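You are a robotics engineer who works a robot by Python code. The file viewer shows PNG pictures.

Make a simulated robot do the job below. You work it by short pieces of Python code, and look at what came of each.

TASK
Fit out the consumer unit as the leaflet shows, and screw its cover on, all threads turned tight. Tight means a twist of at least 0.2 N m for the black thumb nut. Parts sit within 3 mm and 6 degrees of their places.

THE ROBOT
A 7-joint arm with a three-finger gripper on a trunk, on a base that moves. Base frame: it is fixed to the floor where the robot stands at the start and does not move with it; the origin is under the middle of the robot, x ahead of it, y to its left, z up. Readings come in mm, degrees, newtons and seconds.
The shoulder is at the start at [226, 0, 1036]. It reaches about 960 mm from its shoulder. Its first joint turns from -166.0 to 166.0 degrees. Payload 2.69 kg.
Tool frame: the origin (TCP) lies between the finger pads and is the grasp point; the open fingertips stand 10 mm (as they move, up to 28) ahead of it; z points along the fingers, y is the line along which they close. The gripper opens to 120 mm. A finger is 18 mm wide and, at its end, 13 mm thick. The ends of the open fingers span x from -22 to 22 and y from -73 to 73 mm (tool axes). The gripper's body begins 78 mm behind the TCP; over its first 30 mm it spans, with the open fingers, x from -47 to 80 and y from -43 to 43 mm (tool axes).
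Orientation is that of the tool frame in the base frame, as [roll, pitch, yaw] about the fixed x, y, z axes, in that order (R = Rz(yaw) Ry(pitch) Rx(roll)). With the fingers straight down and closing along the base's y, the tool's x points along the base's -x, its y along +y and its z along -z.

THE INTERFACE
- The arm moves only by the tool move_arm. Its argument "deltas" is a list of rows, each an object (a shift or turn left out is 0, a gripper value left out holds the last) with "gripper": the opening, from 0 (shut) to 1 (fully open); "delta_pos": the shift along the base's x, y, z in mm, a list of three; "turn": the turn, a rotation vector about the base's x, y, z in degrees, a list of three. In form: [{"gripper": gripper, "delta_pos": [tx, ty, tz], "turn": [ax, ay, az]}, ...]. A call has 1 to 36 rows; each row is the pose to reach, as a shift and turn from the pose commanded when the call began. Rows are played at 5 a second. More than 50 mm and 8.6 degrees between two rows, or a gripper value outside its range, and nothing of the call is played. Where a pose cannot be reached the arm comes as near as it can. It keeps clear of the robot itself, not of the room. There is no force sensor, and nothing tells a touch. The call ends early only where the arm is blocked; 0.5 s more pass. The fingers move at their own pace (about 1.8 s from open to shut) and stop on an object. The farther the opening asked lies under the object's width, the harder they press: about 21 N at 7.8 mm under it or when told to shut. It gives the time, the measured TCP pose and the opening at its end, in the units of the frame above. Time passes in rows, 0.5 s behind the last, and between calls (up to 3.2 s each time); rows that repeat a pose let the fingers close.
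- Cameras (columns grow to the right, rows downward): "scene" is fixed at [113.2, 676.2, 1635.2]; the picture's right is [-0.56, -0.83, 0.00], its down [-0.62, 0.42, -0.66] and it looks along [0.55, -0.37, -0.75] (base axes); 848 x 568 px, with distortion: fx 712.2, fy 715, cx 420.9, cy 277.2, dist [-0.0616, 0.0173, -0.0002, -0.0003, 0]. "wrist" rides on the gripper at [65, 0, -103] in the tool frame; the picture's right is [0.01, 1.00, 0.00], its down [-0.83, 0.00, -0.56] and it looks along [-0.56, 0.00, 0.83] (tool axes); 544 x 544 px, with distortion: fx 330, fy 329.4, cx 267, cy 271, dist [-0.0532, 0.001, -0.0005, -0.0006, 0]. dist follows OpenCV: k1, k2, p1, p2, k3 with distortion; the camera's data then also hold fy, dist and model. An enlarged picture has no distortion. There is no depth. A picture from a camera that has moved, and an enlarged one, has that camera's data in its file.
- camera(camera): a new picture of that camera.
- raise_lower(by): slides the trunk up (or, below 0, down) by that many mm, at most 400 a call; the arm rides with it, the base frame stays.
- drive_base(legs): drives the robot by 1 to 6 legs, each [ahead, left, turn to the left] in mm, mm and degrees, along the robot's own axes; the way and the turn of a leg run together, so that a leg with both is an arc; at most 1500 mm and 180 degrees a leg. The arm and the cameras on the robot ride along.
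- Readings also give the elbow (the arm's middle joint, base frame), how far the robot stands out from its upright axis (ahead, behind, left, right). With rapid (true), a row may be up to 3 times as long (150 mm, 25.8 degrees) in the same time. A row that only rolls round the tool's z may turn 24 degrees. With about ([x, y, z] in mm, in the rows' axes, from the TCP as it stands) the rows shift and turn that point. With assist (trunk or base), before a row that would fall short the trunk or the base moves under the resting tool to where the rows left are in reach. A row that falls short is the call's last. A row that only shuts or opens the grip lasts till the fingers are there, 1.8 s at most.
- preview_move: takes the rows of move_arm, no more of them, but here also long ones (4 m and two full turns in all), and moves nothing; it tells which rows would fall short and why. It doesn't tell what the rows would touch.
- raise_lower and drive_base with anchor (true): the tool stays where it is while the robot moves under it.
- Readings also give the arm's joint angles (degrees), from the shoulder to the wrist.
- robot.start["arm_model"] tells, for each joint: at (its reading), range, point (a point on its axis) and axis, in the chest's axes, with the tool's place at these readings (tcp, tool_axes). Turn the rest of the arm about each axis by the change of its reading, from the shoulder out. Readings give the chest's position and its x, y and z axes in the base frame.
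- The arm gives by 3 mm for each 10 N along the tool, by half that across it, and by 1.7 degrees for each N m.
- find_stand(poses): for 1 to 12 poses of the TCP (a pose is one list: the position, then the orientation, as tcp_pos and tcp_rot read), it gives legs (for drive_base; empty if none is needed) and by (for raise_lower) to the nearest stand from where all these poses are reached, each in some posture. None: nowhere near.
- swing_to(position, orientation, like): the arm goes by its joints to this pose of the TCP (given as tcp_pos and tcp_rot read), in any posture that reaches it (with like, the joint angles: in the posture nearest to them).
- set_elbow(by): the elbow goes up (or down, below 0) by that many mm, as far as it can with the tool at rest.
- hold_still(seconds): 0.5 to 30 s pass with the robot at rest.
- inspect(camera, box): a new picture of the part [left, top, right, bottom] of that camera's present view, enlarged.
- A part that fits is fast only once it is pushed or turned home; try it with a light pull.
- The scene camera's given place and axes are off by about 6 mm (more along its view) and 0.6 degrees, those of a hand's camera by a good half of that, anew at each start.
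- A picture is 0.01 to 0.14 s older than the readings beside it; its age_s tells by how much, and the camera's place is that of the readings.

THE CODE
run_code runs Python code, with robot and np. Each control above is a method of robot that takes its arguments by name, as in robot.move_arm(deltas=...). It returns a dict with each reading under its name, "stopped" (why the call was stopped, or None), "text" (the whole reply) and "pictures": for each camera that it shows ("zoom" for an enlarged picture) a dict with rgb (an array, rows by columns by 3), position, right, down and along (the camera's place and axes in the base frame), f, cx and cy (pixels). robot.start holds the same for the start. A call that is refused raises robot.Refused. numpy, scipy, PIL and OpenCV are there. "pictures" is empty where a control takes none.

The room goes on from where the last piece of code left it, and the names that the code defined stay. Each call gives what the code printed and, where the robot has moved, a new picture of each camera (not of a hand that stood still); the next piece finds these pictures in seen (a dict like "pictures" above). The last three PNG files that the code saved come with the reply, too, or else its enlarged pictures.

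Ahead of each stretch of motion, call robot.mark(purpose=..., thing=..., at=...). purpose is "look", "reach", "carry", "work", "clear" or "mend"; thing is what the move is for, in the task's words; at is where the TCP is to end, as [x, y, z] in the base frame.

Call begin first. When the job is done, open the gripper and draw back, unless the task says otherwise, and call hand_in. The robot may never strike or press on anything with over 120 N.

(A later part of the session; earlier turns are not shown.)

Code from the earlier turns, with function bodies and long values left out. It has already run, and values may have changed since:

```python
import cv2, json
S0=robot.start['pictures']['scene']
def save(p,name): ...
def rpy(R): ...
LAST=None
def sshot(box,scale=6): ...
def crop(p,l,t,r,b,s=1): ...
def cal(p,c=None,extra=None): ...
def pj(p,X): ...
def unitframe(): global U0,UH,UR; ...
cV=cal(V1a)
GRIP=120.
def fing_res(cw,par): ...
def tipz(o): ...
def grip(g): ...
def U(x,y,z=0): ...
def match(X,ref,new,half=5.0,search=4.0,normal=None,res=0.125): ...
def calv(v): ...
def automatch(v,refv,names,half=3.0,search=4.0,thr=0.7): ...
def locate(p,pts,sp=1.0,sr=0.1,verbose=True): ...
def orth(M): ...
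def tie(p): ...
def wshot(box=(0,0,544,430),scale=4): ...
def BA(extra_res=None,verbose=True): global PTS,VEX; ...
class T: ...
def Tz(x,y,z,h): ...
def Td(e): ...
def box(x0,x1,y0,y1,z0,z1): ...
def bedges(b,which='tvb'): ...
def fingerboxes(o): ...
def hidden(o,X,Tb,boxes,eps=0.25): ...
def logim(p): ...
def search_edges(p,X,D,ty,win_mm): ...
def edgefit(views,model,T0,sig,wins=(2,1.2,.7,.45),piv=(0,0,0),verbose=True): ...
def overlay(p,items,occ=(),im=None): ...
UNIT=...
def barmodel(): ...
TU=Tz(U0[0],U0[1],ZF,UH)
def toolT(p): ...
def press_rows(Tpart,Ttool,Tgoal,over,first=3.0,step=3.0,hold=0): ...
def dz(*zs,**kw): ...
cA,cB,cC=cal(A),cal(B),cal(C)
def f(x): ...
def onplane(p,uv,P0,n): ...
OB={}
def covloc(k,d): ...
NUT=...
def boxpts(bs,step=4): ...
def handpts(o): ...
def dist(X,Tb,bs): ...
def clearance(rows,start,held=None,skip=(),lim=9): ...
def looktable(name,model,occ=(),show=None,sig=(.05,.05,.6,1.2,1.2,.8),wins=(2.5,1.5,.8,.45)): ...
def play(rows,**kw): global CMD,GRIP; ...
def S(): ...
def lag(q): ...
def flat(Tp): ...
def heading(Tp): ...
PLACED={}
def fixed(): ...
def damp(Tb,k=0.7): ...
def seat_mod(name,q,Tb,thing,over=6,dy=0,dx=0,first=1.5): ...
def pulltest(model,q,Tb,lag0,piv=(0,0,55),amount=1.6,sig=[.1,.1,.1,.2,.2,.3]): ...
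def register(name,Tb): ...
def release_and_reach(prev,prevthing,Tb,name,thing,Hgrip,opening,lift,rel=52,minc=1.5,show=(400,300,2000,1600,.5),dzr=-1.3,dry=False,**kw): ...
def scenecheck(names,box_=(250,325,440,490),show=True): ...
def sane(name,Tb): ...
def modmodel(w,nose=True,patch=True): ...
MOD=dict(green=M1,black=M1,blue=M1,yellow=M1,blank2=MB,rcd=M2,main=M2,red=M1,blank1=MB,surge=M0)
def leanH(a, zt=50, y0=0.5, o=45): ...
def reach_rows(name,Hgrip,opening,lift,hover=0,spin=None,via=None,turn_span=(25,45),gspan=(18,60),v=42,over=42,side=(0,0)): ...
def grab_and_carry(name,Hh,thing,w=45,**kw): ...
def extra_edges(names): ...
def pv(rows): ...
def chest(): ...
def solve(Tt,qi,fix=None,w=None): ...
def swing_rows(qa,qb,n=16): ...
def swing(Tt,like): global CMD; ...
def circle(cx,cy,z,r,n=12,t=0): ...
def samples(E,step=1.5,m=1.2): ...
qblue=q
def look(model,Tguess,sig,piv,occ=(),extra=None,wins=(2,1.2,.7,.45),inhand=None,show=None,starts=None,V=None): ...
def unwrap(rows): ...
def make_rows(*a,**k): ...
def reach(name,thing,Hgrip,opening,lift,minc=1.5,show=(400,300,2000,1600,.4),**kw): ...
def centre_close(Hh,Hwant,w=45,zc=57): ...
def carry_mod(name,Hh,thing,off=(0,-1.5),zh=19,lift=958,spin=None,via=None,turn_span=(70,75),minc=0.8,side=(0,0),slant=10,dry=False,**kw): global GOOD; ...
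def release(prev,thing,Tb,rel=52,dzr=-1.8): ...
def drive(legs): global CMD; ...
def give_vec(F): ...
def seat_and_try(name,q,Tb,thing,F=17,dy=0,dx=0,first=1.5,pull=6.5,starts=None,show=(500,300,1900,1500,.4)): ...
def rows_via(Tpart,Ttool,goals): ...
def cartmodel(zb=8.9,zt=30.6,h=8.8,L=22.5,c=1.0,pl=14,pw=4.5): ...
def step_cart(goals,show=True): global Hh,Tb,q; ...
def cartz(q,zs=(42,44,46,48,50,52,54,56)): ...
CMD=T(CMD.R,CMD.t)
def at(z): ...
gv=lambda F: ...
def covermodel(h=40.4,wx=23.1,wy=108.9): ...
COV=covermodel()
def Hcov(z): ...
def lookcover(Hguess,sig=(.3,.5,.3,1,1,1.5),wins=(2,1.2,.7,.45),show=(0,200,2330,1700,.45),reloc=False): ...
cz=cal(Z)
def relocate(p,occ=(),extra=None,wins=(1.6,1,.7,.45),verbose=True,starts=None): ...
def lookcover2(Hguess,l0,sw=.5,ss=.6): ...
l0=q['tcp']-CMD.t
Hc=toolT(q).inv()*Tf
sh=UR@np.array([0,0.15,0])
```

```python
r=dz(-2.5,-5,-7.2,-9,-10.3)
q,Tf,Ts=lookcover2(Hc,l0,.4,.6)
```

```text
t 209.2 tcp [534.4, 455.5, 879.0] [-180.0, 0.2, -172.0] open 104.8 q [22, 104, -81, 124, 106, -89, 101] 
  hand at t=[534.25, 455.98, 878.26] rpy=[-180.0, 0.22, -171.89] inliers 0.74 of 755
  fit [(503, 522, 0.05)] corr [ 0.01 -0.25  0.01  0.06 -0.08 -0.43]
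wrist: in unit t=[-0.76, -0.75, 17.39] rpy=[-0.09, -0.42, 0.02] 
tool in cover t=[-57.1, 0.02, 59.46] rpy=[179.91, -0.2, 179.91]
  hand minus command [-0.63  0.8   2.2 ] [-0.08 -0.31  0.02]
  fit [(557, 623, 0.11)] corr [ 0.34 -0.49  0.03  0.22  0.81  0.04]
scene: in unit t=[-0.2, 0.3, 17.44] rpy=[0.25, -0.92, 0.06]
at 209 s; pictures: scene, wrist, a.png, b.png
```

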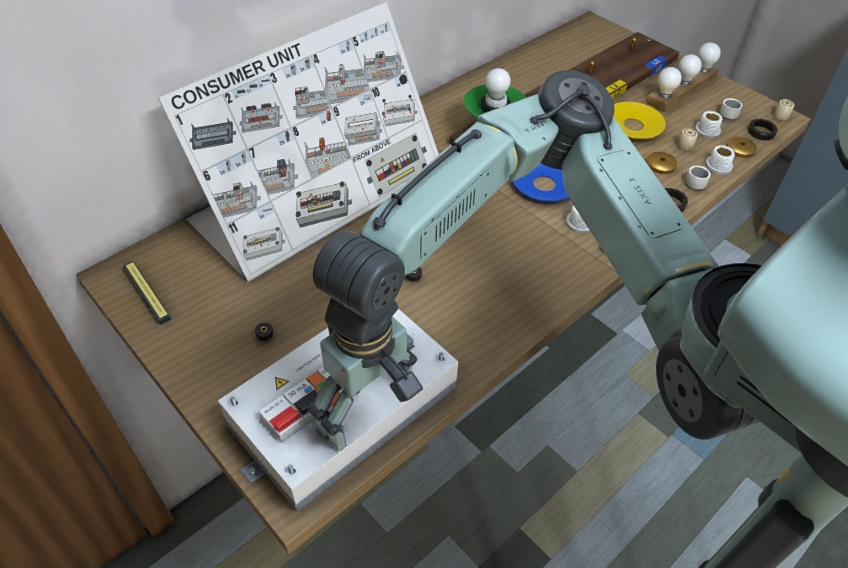

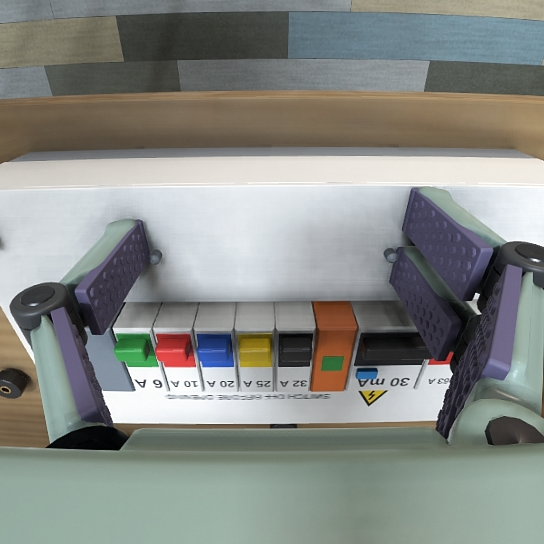

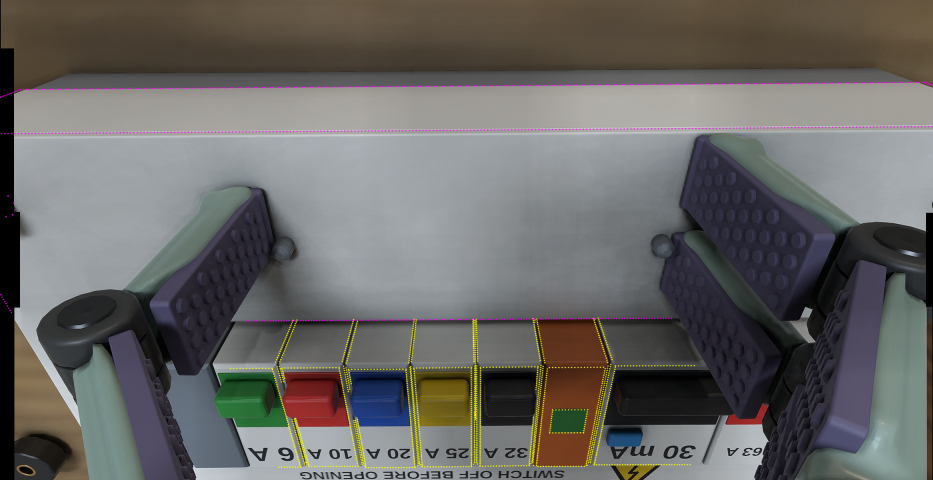

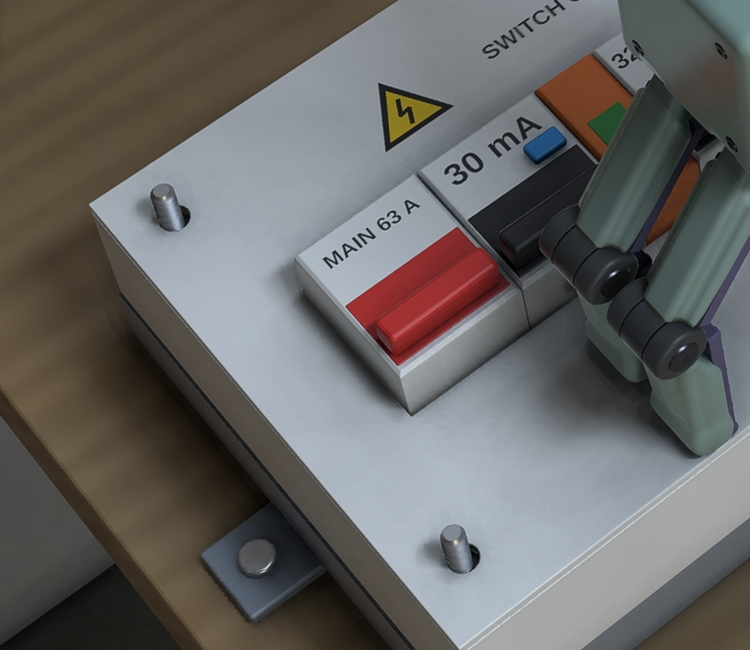

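```python
print({k:(np.round(v,1).tolist() if k=='B' else len(v)) for k,v in COV.items()})
print(np.round(UNIT['B'],1).tolist())
for n in MOD: print(n, np.round(MOD[n]['B'],1).tolist())
Z=sshot([210,385,330,520],6); save(Z['rgb'],'a.png')
Z2=sshot([290,340,470,520],5); save(Z2['rgb'],'b.png')
```

```text
{'B': [[[-80.0, -135.0, 37.9], [-23.1, 135.0, 40.1]], [[23.1, -135.0, 37.9], [80.0, 135.0, 40.1]], [[-23.1, 108.9, 37.9], [23.1, 135.0, 40.1]], [[-23.1, -135.0, 37.9], [23.1, -108.9, 40.1]], [[-80.0, -135.0, 0.0], [-77.0, 135.0, 40.1]], [[77.0, -135.0, 0.0], [80.0, 135.0, 40.1]], [[-80.0, 132.0, 0.0], [80.0, 135.0, 40.1]], [[-80.0, -135.0, 0.0], [80.0, -132.0, 40.1]]], 'E': 64}
[[[-17.2, -108.0, 13.0], [17.2, 108.0, 15.2]], [[-80.0, -135.0, -3.0], [-77.0, 135.0, 15.4]], [[77.0, -135.0, -3.0], [80.0, 135.0, 15.4]], [[-80.0, -135.0, -3.0], [80.0, -132.0, 15.4]], [[-80.0, 132.0, -3.0], [80.0, 135.0, 15.4]], [[-80.0, -135.0, -3.0], [80.0, 135.0, -0.3]], [[-19.0, -115.0, 0.0], [19.0, -108.0, 29.0]], [[-19.0, 108.0, 0.0], [19.0, 115.0, 29.0]], [[-68.5, -127.5, 0.0], [-55.5, -114.5, 72.0]], [[-68.5, 114.5, 0.0], [-55.5, 127.5, 72.0]], [[55.5, -127.5, 0.0], [68.5, -114.5, 72.0]], [[55.5, 114.5, 0.0], [68.5, 127.5, 72.0]]]
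green [[[-40.0, -8.8, 5.4], [40.0, 8.8, 44.0]], [[17.7, -8.8, 0.6], [40.0, 8.8, 5.4]], [[-25.3, -8.8, 0.6], [-17.7, 8.8, 5.4]], [[-40.0, -8.8, 0.6], [-35.0, 8.8, 5.4]], [[-22.5, -8.8, 44.0], [22.5, 8.8, 63.8]], [[-21.5, -7.8, 44.0], [21.5, 7.8, 65.0]], [[-20.0, -6.8, 65.0], [-9.0, 6.8, 72.0]]]
black [[[-40.0, -8.8, 5.4], [40.0, 8.8, 44.0]], [[17.7, -8.8, 0.6], [40.0, 8.8, 5.4]], [[-25.3, -8.8, 0.6], [-17.7, 8.8, 5.4]], [[-40.0, -8.8, 0.6], [-35.0, 8.8, 5.4]], [[-22.5, -8.8, 44.0], [22.5, 8.8, 63.8]], [[-21.5, -7.8, 44.0], [21.5, 7.8, 65.0]], [[-20.0, -6.8, 65.0], [-9.0, 6.8, 72.0]]]
blue [[[-40.0, -8.8, 5.4], [40.0, 8.8, 44.0]], [[17.7, -8.8, 0.6], [40.0, 8.8, 5.4]], [[-25.3, -8.8, 0.6], [-17.7, 8.8, 5.4]], [[-40.0, -8.8, 0.6], [-35.0, 8.8, 5.4]], [[-22.5, -8.8, 44.0], [22.5, 8.8, 63.8]], [[-21.5, -7.8, 44.0], [21.5, 7.8, 65.0]], [[-20.0, -6.8, 65.0], [-9.0, 6.8, 72.0]]]
yellow [[[-40.0, -8.8, 5.4], [40.0, 8.8, 44.0]], [[17.7, -8.8, 0.6], [40.0, 8.8, 5.4]], [[-25.3, -8.8, 0.6], [-17.7, 8.8, 5.4]], [[-40.0, -8.8, 0.6], [-35.0, 8.8, 5.4]], [[-22.5, -8.8, 44.0], [22.5, 8.8, 63.8]], [[-21.5, -7.8, 44.0], [21.5, 7.8, 65.0]], [[-20.0, -6.8, 65.0], [-9.0, 6.8, 72.0]]]
blank2 [[[-40.0, -8.8, 5.4], [40.0, 8.8, 44.0]], [[17.7, -8.8, 0.6], [40.0, 8.8, 5.4]], [[-25.3, -8.8, 0.6], [-17.7, 8.8, 5.4]], [[-40.0, -8.8, 0.6], [-35.0, 8.8, 5.4]], [[-22.5, -8.8, 44.0], [22.5, 8.8, 63.8]], [[-21.5, -7.8, 44.0], [21.5, 7.8, 65.0]]]
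rcd [[[-40.0, -17.8, 5.4], [40.0, 17.8, 44.0]], [[17.7, -17.8, 0.6], [40.0, 17.8, 5.4]], [[-25.3, -17.8, 0.6], [-17.7, 17.8, 5.4]], [[-40.0, -17.8, 0.6], [-35.0, 17.8, 5.4]], [[-22.5, -17.8, 44.0], [22.5, 17.8, 63.8]], [[-21.5, -16.8, 44.0], [21.5, 16.8, 65.0]], [[-20.0, -15.8, 65.0], [-9.0, 15.8, 72.0]]]
main [[[-40.0, -17.8, 5.4], [40.0, 17.8, 44.0]], [[17.7, -17.8, 0.6], [40.0, 17.8, 5.4]], [[-25.3, -17.8, 0.6], [-17.7, 17.8, 5.4]], [[-40.0, -17.8, 0.6], [-35.0, 17.8, 5.4]], [[-22.5, -17.8, 44.0], [22.5, 17.8, 63.8]], [[-21.5, -16.8, 44.0], [21.5, 16.8, 65.0]], [[-20.0, -15.8, 65.0], [-9.0, 15.8, 72.0]]]
red [[[-40.0, -8.8, 5.4], [40.0, 8.8, 44.0]], [[17.7, -8.8, 0.6], [40.0, 8.8, 5.4]], [[-25.3, -8.8, 0.6], [-17.7, 8.8, 5.4]], [[-40.0, -8.8, 0.6], [-35.0, 8.8, 5.4]], [[-22.5, -8.8, 44.0], [22.5, 8.8, 63.8]], [[-21.5, -7.8, 44.0], [21.5, 7.8, 65.0]], [[-20.0, -6.8, 65.0], [-9.0, 6.8, 72.0]]]
blank1 [[[-40.0, -8.8, 5.4], [40.0, 8.8, 44.0]], [[17.7, -8.8, 0.6], [40.0, 8.8, 5.4]], [[-25.3, -8.8, 0.6], [-17.7, 8.8, 5.4]], [[-40.0, -8.8, 0.6], [-35.0, 8.8, 5.4]], [[-22.5, -8.8, 44.0], [22.5, 8.8, 63.8]], [[-21.5, -7.8, 44.0], [21.5, 7.8, 65.0]]]
surge [[[-40.0, -8.8, 5.4], [40.0, 8.8, 44.0]], [[17.7, -8.8, 0.6], [40.0, 8.8, 5.4]], [[-25.3, -8.8, 0.6], [-17.7, 8.8, 5.4]], [[-40.0, -8.8, 0.6], [-35.0, 8.8, 5.4]]]
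cart [[[-22.4, -8.8, 12.6], [22.4, 8.8, 32.4]], [[-21.4, -7.8, 12.0], [21.4, 7.8, 33.4]], [[-14.9, -4.5, 0.4], [14.9, 4.5, 12.0]]]
cover [[[-80.0, -135.0, 37.9], [-23.1, 135.0, 40.1]], [[23.1, -135.0, 37.9], [80.0, 135.0, 40.1]], [[-23.1, 108.9, 37.9], [23.1, 135.0, 40.1]], [[-23.1, -135.0, 37.9], [23.1, -108.9, 40.1]], [[-80.0, -135.0, 0.0], [-77.0, 135.0, 40.1]], [[77.0, -135.0, 0.0], [80.0, 135.0, 40.1]], [[-80.0, 132.0, 0.0], [80.0, 135.0, 40.1]], [[-80.0, -135.0, 0.0], [80.0, -132.0, 40.1]]]
at 209 s; pictures: a.png, b.png
```

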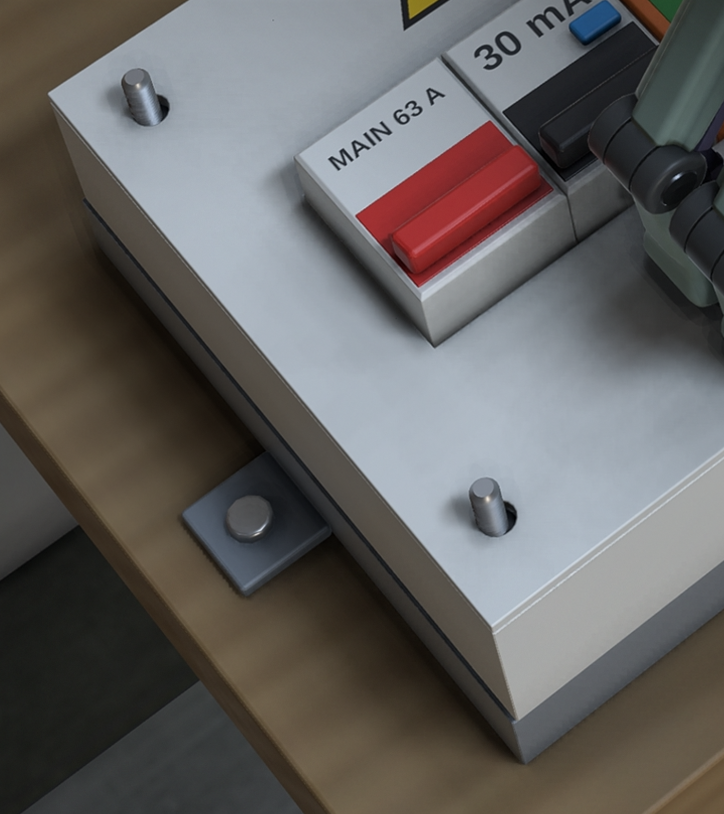

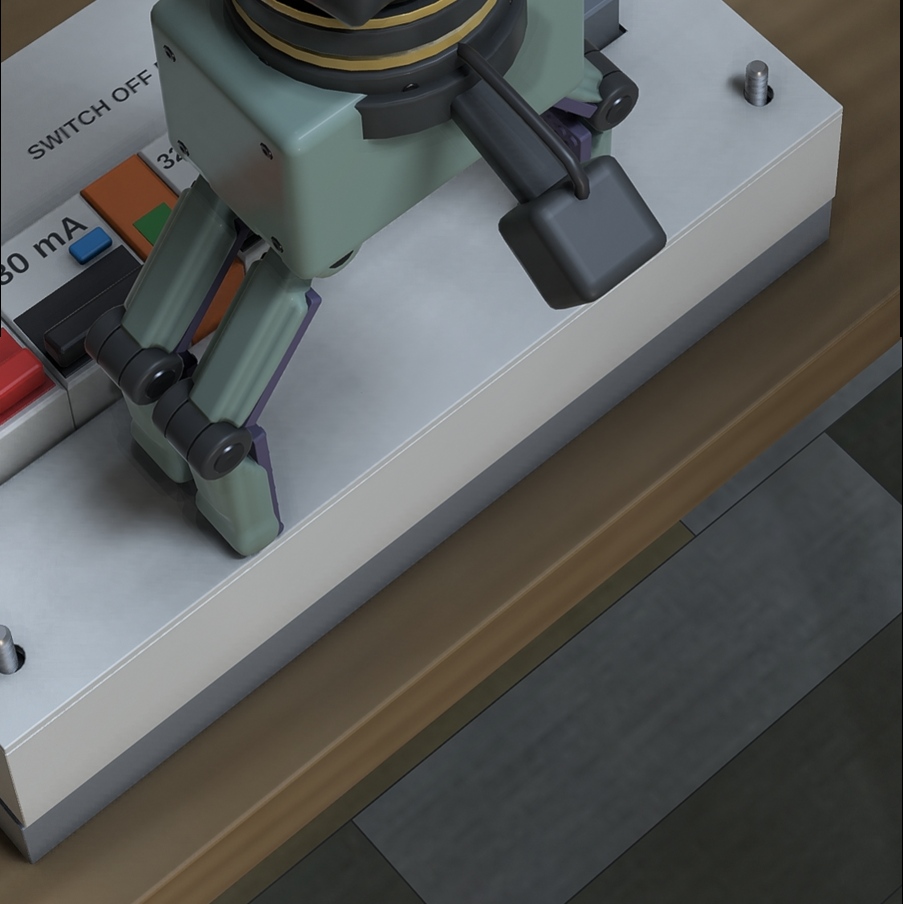

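```python
print([ (k,c['rgb'].shape) for k,c in (('A',cA),('B',cB),('C',cC))])
print({n:(TU.inv()*PLACED[n]).t.round(1).tolist() for n in PLACED})
```

```text
[('A', (1323, 1552, 3)), ('B', (1415, 1629, 3)), ('C', (1320, 1718, 3))]
{'main': [-0.0, 90.2, 9.5], 'rcd': [-0.0, 54.2, 9.5], 'surge': [-0.0, 27.0, 10.0], 'black': [-0.1, 8.9, 9.8], 'yellow': [-0.1, -9.2, 10.0], 'blue': [0.4, -27.1, 9.8], 'red': [-0.1, -45.1, 9.7], 'green': [-0.3, -63.1, 10.0], 'blank2': [-0.0, -80.8, 9.9], 'blank1': [-0.3, -99.2, 9.9], 'cart': [-0.3, 26.8, 41.8]}
at 209 s; pictures: none, as the robot has not moved
```

```python
tiles=[]
for sx,sy in ((-62,121),(62,121),(-62,-121)):
  for c in (cA,):
    u=pj(c,TU(np.array([sx,sy,55.])))[0]; print(u)
    l,t=int(u[0]-70),int(u[1]-90)
    if l<0 or t<0: continue
    cc=crop(c,l,t,l+140,t+200,3); im=cc['rgb'].copy()
    for z,col in ((52.8,(255,0,0)),(55,(0,255,0))):
        a=np.linspace(0,2*np.pi,24); P=np.c_[sx+6*np.cos(a),sy+6*np.sin(a),a*0+z]
        for p_ in pj(cc,TU(P)): cv2.circle(im,(int(p_[0]),int(p_[1])),1,col,-1)
    tiles.append(im)
save(np.hstack([t for t in tiles if t.shape==tiles[0].shape]),'a.png')
print([e for e in UNIT['E'] if abs(e[0][2])>30][:6])
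```

```text
[1140.38846948 1703.32510817]
Traceback (most recent call last):
  File "code105", line 7, in <module>
    cc=crop(c,l,t,l+140,t+200,3); im=cc['rgb'].copy()
  File "code13", line 11, in crop
    if s!=1: im=cv2.resize(im,None,fx=s,fy=s,interpolation=cv2.INTER_AREA if s<1 else cv2.INTER_CUBIC)
                ~~~~~~~~~~^^^^^^^^^^^^^^^^^^^^^^^^^^^^^^^^^^^^^^^^^^^^^^^^^^^^^^^^^^^^^^^^^^^^^^^^^^^^
cv2.error: OpenCV(4.12.0) /io/opencv/modules/imgproc/src/resize.cpp:4208: error: (-215:Assertion failed) !ssize.empty() in function 'resize'
at 209 s; pictures: none, as the robot has not moved
```

```python
for k,v in list(globals().items()):
    if isinstance(v,dict) and 'rgb' in v and 'position' in v and 'along' in v:
        try:
            u=pj(v,TU(np.array([[sx,sy,55.] for sx,sy in ((-62,121),(62,121),(-62,-121),(62,-121))])))
            ins=((u>0).all(1)&(u[:,0]<v['rgb'].shape[1])&(u[:,1]<v['rgb'].shape[0]))
            if ins.any(): print(k,v['rgb'].shape,v.get('cam'),np.round(v['position']),round(v['f']),ins)
        except Exception as e: print(k,e)
```

```text
p (1320, 1718, 3) done [ 113.  677. 1634.] 4273 [False False  True  True]
S0 (568, 848, 3) None [ 113.  676. 1635.] 712 [ True  True  True  True]
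z (931, 1174, 3) done [ 113.  677. 1635.] 4273 [ True False False False]
A (1323, 1552, 3) scene [ 113.  676. 1635.] 4273 [False  True False False]
B (1415, 1629, 3) scene [ 113.  676. 1635.] 4273 [ True  True  True  True]
C (1320, 1718, 3) scene [ 113.  676. 1635.] 4273 [False False  True  True]
ALL (1806, 2359, 3) scene [ 113.  676. 1635.] 2849 [ True  True  True  True]
qi (1854, 2333, 3) done [ -0.   8. 189.] 1320 [ True  True  True False]
q (1854, 2333, 3) done [471. 444. 981.] 1320 [False  True  True  True]
q5 (1854, 2333, 3) done [669. 356. 948.] 1320 [False False False  True]
q4 (1854, 2333, 3) done [668. 356. 958.] 1320 [False False False  True]
V1 (2781, 3500, 3) wrist [ 608.  333. 1088.] 1980 [ True  True  True  True]
V1a (1725, 1575, 3) wrist [ 608.  333. 1088.] 1485 [ True  True  True  True]
G (898, 751, 3) scene [ 113.  676. 1635.] 3561 [False False False  True]
V1f (840, 1750, 3) wrist [ 608.  333. 1088.] 990 [ True  True False False]
cB (1415, 1629, 3) done [ 113.  677. 1634.] 4273 [ True  True  True  True]
cA (1323, 1552, 3) done [ 113.  677. 1634.] 4273 [False  True False False]
cC (1320, 1718, 3) done [ 113.  677. 1634.] 4273 [False False  True  True]
cV (1725, 1575, 3) done [ 608.  335. 1087.] 1485 [ True  True  True  True]
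cf (840, 1750, 3) done [ 608.  335. 1087.] 990 [ True  True False False]
V2 (1854, 2333, 3) wrist [ 751.  350. 1008.] 1320 [ True  True False  True]
V2a (1360, 1742, 3) wrist [ 751.  350. 1008.] 1122 [False  True False  True]
V4 (1854, 2333, 3) wrist [666. 356. 959.] 1320 [False False False  True]
q6 (1854, 2333, 3) done [668. 357. 948.] 1320 [False False False  True]
q7 (1854, 2333, 3) done [669. 357. 948.] 1320 [False False False  True]
c (1323, 1552, 3) done [ 113.  677. 1634.] 4273 [False  True False False]
Z (814, 724, 3) scene [ 113.  676. 1635.] 4273 [ True  True False False]
qblue (1854, 2333, 3) done [ 587.  500. 1001.] 1320 [False False  True  True]
cz (1061, 1278, 3) done [ 113.  677. 1634.] 4273 [False False  True False]
Zc (1061, 1278, 3) scene [ 113.  676. 1635.] 4273 [False False  True False]
Z2 (904, 903, 3) scene [ 113.  676. 1635.] 3561 [ True False  True False]
at 209 s; pictures: none, as the robot has not moved
```

```python
tiles=[]
for sx,sy in ((-62,121),(62,121),(-62,-121)):
  for c in (cB,cV):
    u=pj(c,TU(np.array([sx,sy,55.])))[0]
    l,t=int(u[0]-55),int(u[1]-80)
    if l<0 or t<0: continue
    cc=crop(c,l,t,l+110,t+140,3); im=cc['rgb'].copy()
    for z,col in ((52.8,(255,0,0)),(55,(0,255,0))):
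        a=np.linspace(0,2*np.pi,24); P=np.c_[sx+6*np.cos(a),sy+6*np.sin(a),a*0+z]
        for p_ in pj(cc,TU(P)): cv2.circle(im,(int(p_[0]),int(p_[1])),1,col,-1)
    tiles.append(im)
tiles=[t for t in tiles if t.shape==tiles[0].shape]
print(len(tiles))
save(np.vstack([np.hstack(tiles[0::2]),np.hstack(tiles[1::2])]),'a.png')
print([e for e in UNIT['E'] if abs(e[0][2])>30][:6])
```

```text
6
[]
at 209 s; pictures: a.png
```

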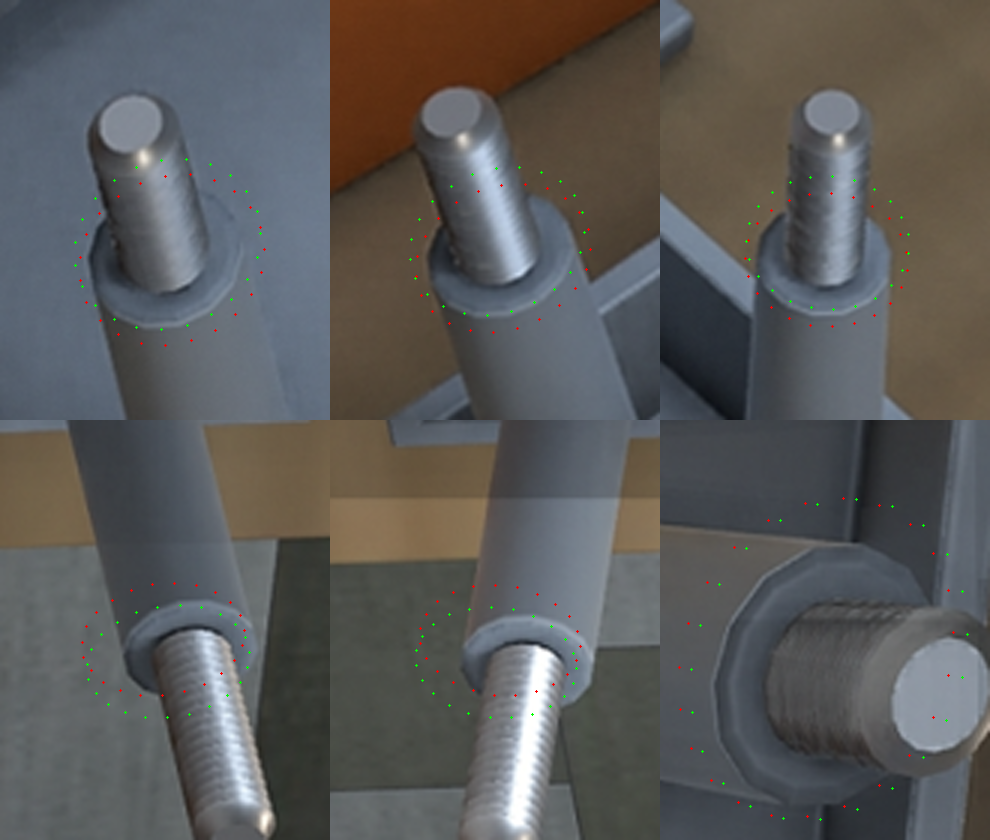

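```python
robot.mark(purpose='work',thing='cover',at=[534.9,455.3,873])
ty=(UR@np.array([0,0.55,0])).tolist(); sh=UR@np.array([0.4,0.3,0])
r=play([dict(delta_pos=[sh[0],sh[1],-1.0],turn=ty),dict(delta_pos=[sh[0],sh[1],-2.6],turn=ty)])
q,Tf,Ts=lookcover2(Hc,l0,.4,.6)
```

```text
t 210.0 tcp [534.0, 455.7, 879.0] [179.9, -0.2, -172.0] open 104.8 q [22, 105, -81, 123, 107, -89, 100] 
  hand at t=[534.72, 456.69, 878.2] rpy=[179.9, -0.24, -171.92] inliers 0.64 of 1189
  fit [(504, 522, 0.05)] corr [ 0.03 -0.69  0.03  0.05 -0.04 -0.25]
wrist: in unit t=[-0.38, 0.03, 17.45] rpy=[0.03, -0.4, 0.01] 
tool in cover t=[-56.94, -0.02, 59.33] rpy=[179.93, -0.64, 179.89]
  hand minus command [-0.51  1.16  4.75] [ 0.03 -0.38 -0.01]
  fit [(567, 627, 0.09)] corr [ 0.33 -0.44  0.09  0.07  0.12  0.05]
scene: in unit t=[-0.0, 0.39, 17.51] rpy=[0.36, -0.85, 0.1]
at 210 s; pictures: scene, wrist, a.png, b.png
```

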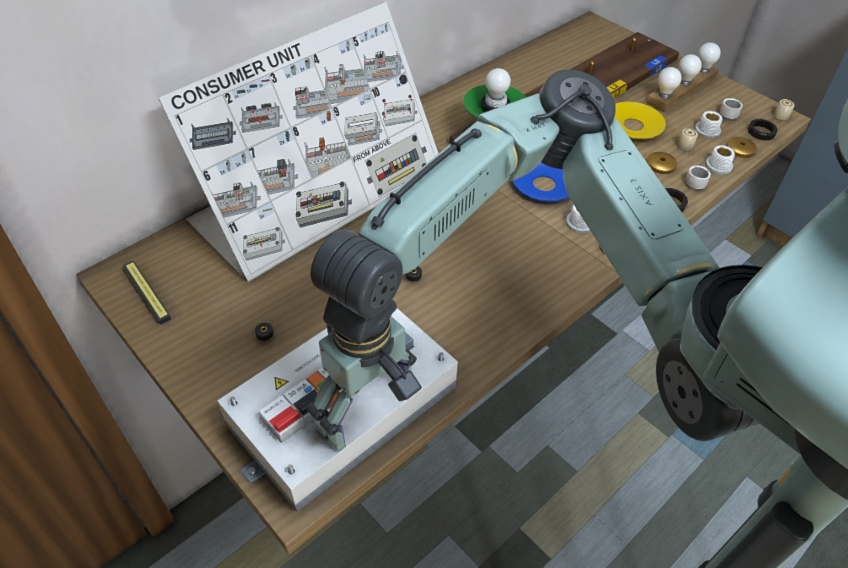

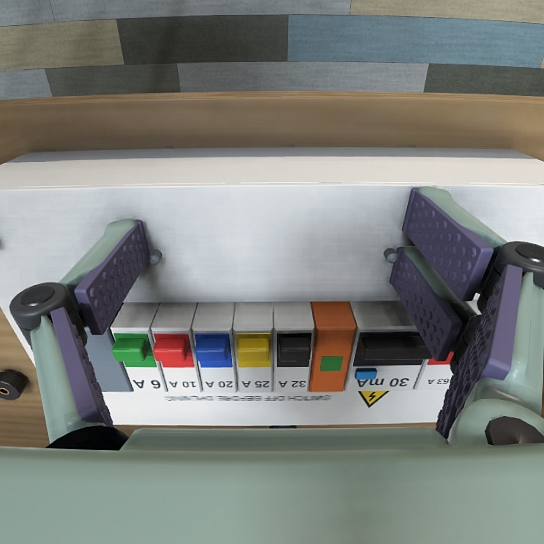

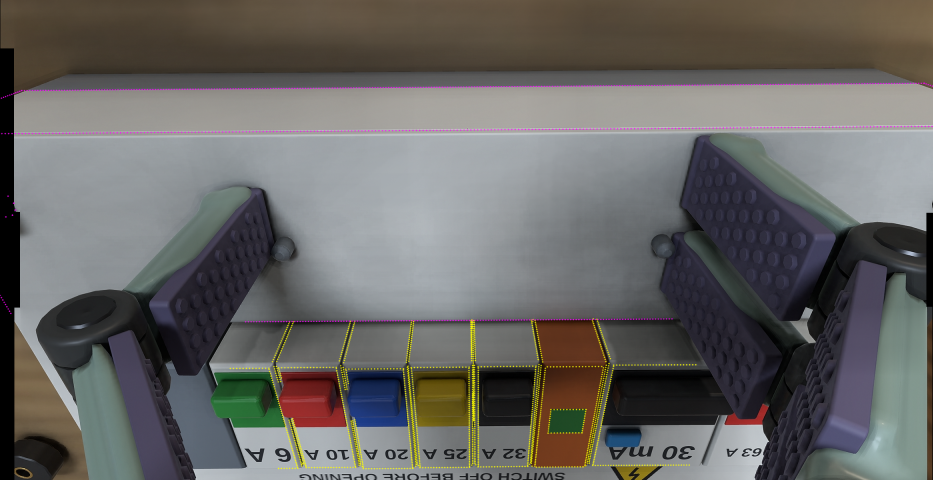

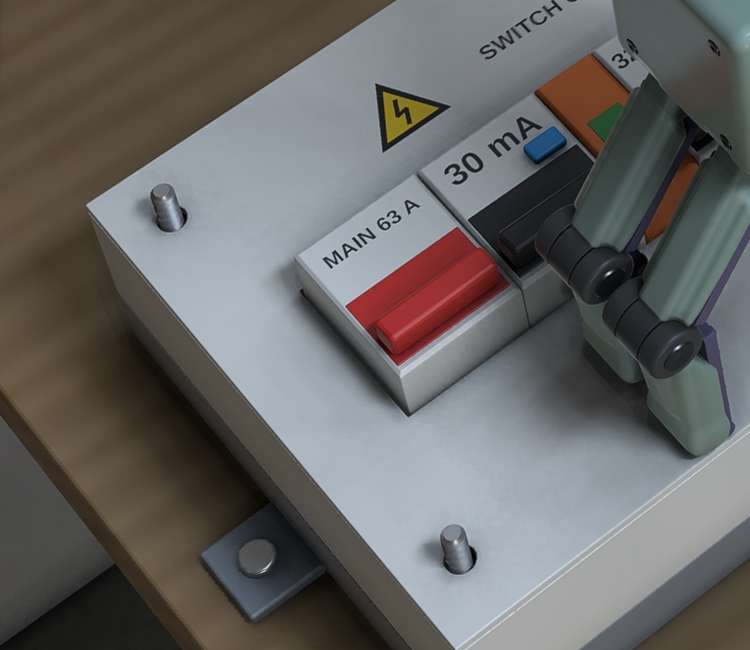

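```python
ty=(UR@np.array([0,-0.45,0])).tolist()
r=play([dict(delta_pos=[0,0,-2.5]),dict(delta_pos=[0,0,-2.5]),dict(delta_pos=[0,0,2.5],turn=ty),dict(delta_pos=[0,0,6.9],turn=ty)])
q,Tf,Ts=lookcover2(Hc,l0,.4,.6)
```

```text
t 211.2 tcp [536.3, 455.1, 881.8] [179.8, -0.3, -172.0] open 104.8 q [22, 105, -81, 123, 108, -89, 100] 
  hand at t=[534.73, 456.5, 881.82] rpy=[179.89, -0.32, -172.02] inliers 0.46 of 448
  fit [(504, 521, 0.04)] corr [-0.01 -0.46  0.    0.07 -0.04 -0.32]
wrist: in unit t=[-0.62, -0.3, 20.71] rpy=[-0.01, -0.09, -0.11] 
tool in cover t=[-57.03, -0.03, 59.37] rpy=[179.89, -0.41, 179.91]
  hand minus command [-0.5   0.97  1.46] [-0.03  0.14 -0.1 ]
  fit [(596, 631, 0.1)] corr [ 0.16  0.02  0.08 -0.56  0.91 -0.01]
scene: in unit t=[-1.2, 0.72, 20.7] rpy=[0.15, -0.07, -0.03]
at 211 s; pictures: scene, wrist, a.png, b.png
```

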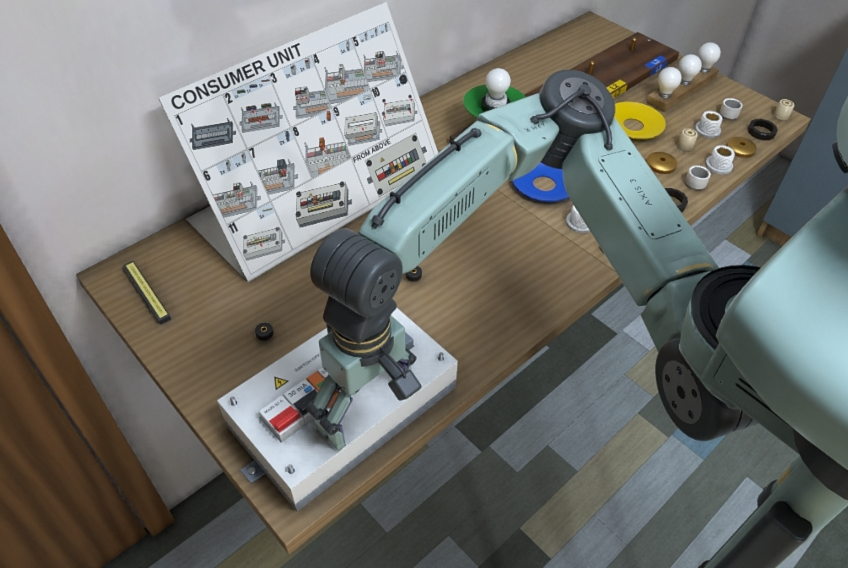

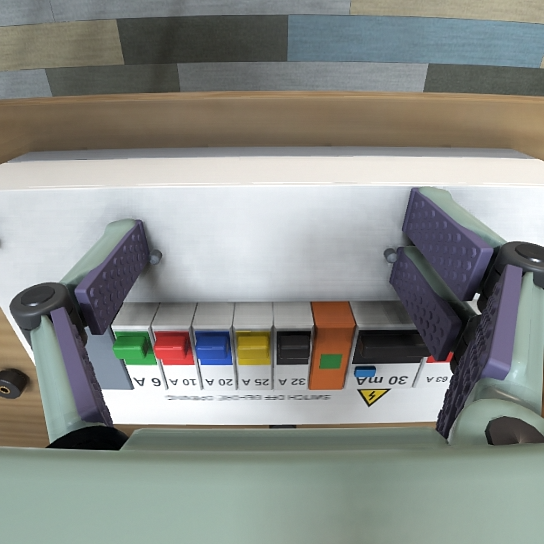

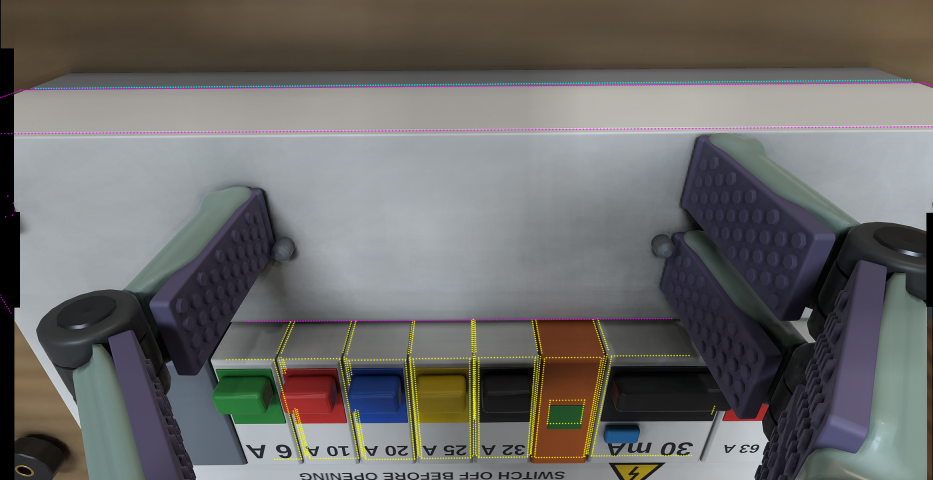

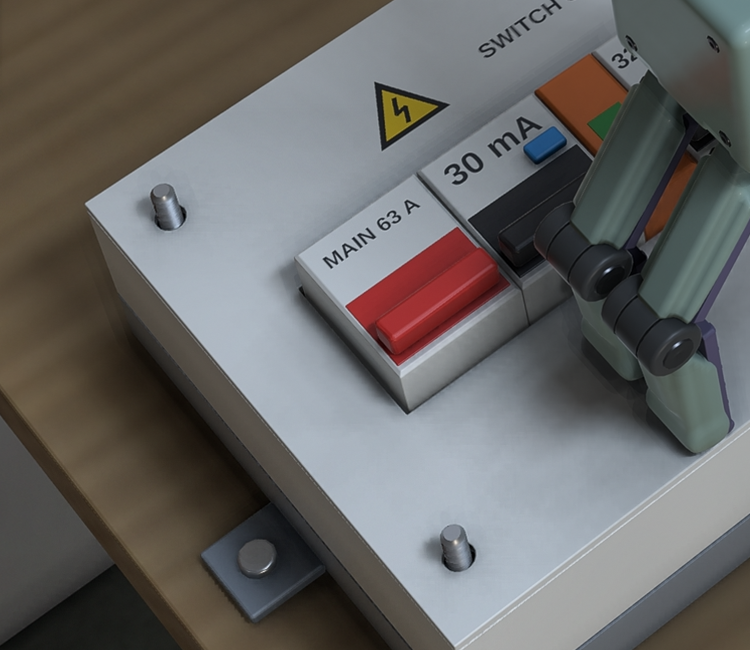

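```python
cZ=cal(Z); cZ2=cal(Z2)
tiles=[]
for sx,sy,cc2 in ((-62,121,cZ),(62,121,cZ),(-62,-121,cZ2)):
  col=[]
  for c in (cB,cc2):
    u=pj(c,TU(np.array([sx,sy,62.])))[0]; k=4273/c['f']
    w,h=int(80/k),int(110/k)
    l,t=int(u[0]-w/2),int(u[1]-h/2); l=max(l,0); t=max(t,0)
    cc=crop(c,l,t,l+w,t+h,4*k); im=cc['rgb'].copy()
    specs=((71,2.1,(255,0,0)),(53.2,5,(0,255,0))) if c is cB else ((71,2.1,(255,0,0)),(57.8,4,(0,255,0)))
    for z,rr,co in specs:
        a=np.linspace(0,2*np.pi,24); P=np.c_[sx+rr*np.cos(a),sy+rr*np.sin(a),a*0+z]
        if c is not cB and z<60: P[:,:2]+=[-.76,-.75]
        for p_ in pj(cc,TU(P)): cv2.circle(im,(int(round(p_[0])),int(round(p_[1]))),1,co,-1)
    col.append(cv2.resize(im,(320,440)))
  tiles.append(np.vstack(col))
save(np.hstack(tiles),'a.png')
for sx,sy in ((-62,121),(62,121),(-62,-121)):
    print(np.diff(pj(cB,TU(np.array([[sx,sy,58.],[sx,sy,57.]]))),axis=0)*4)
```

```text
[[2.48321863 9.52236753]]
[[ 3.46889219 10.23864416]]
[[-0.6415612  10.53909061]]
at 211 s; pictures: a.png
```

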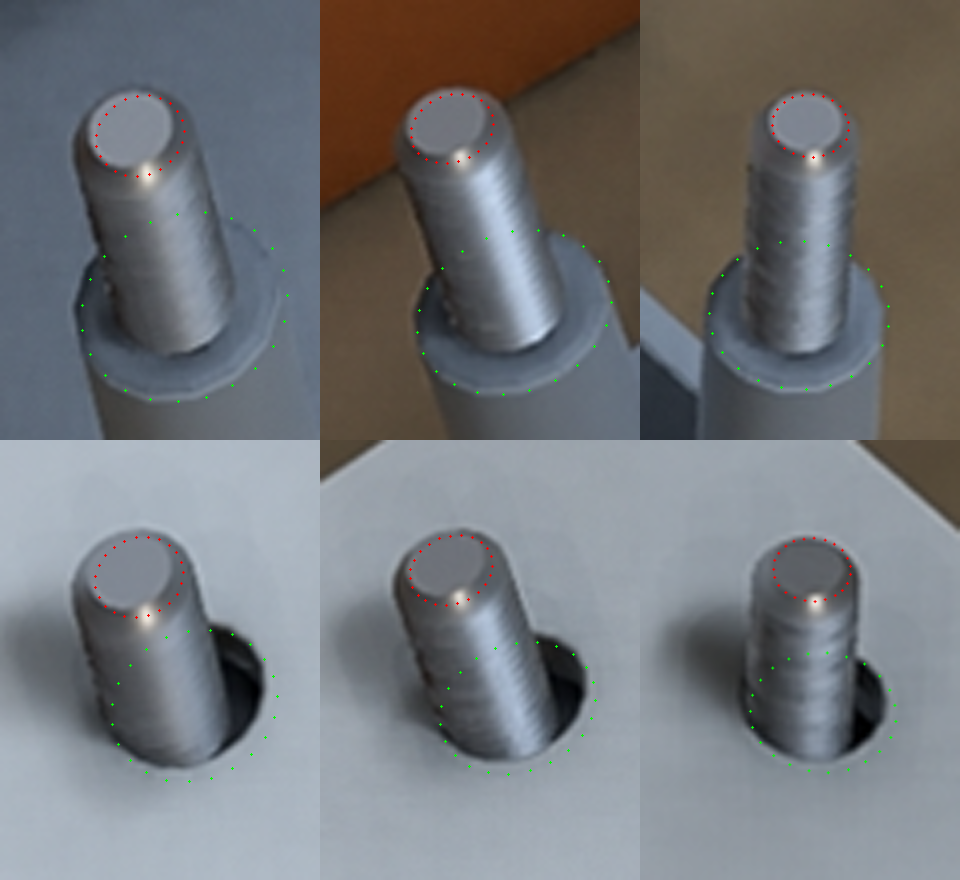

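```python
save(cz['rgb'],'a.png'); save(cv2.resize(qblue['rgb'],None,fx=.55,fy=.55,interpolation=cv2.INTER_AREA),'b.png')
import glob,os
print(os.getcwd(), len(glob.glob('*.png')), sorted(glob.glob('*'))[:20])
```

```text
/workdir/runs/start0 11 ['a.png', 'b.png', 'c.png', 'l1.png', 'l2.png', 'l3.png', 'leaf.png', 'n.png', 'now.json', 'pics', 'plan.png', 'printed.txt', 'r.png', 'w.png']
at 211 s; pictures: a.png, b.png
```

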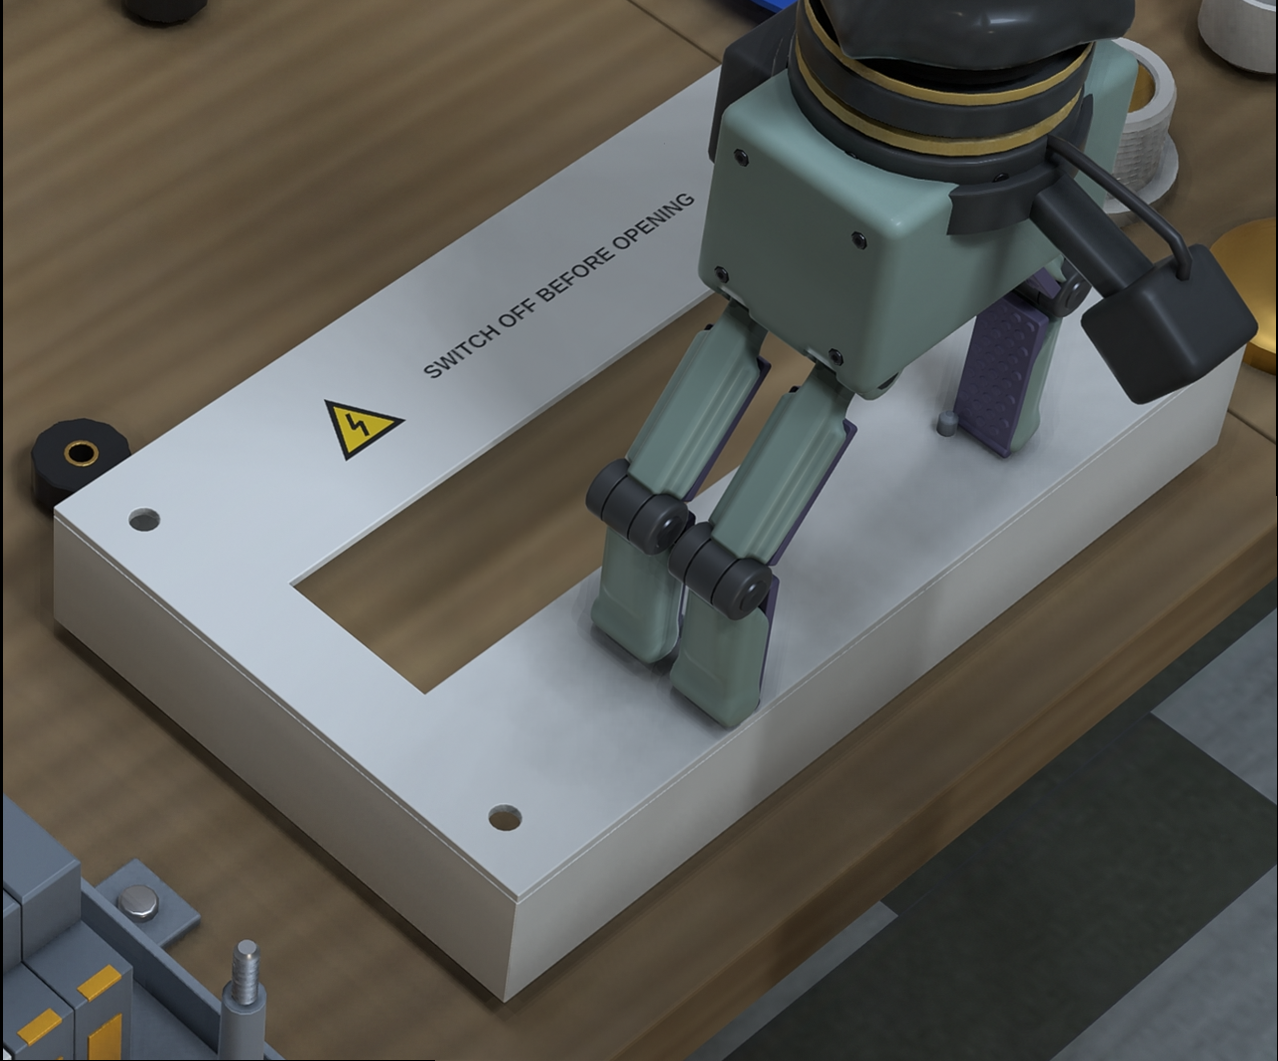

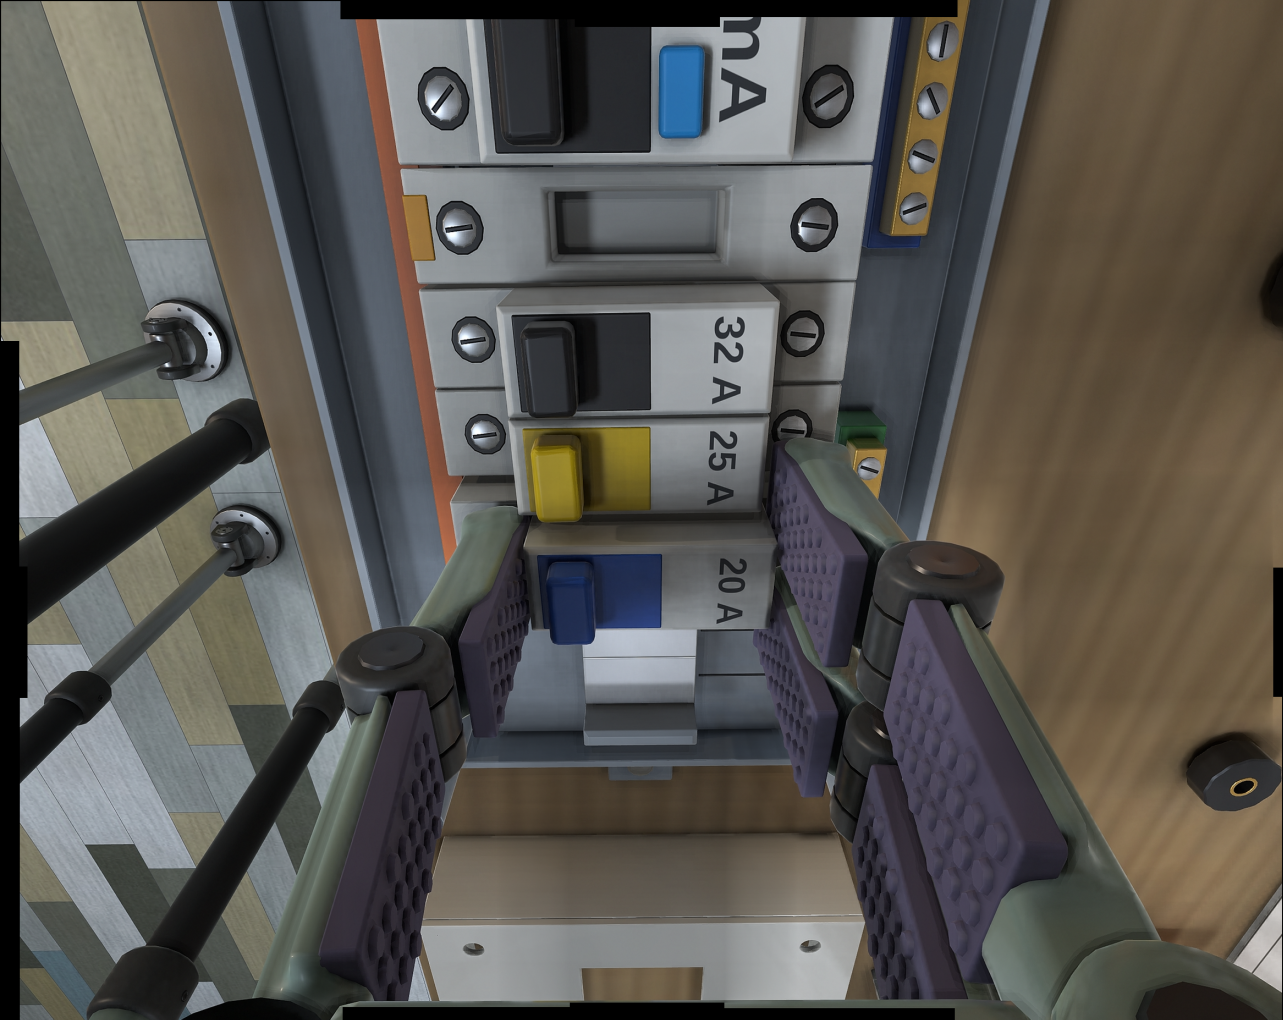

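```python
print(NUT)
tiles=[]
for n in ('n1','n2','n3','n4'):
    u=pj(cal(dict(S0,cam='scene')),OB[n][0](np.array([0,0,7.])))[0]; print(n,u)
Zn=sshot([235,305,295,355],6); save(cv2.resize(Zn['rgb'],None,fx=2,fy=2,interpolation=cv2.INTER_CUBIC),'a.png')
Zl=sshot([290,60,440,230],6); save(Zl['rgb'],'b.png')
```

```text
{'n1': array([760.39148698, 500.11318897, 812.67871476]), 'n2': array([828.27128747, 345.34482878, 812.67871476]), 'n3': array([735.37301938, 254.2301051 , 812.67871476]), 'n4': array([882.00328159, 126.34197404, 812.67871476])}
n1 [263.6201976  331.91233762]
n2 [333.4034529  260.98690007]
n3 [413.35486394 273.68464127]
n4 [427.46557814 192.21291508]
at 211 s; pictures: a.png, b.png
```

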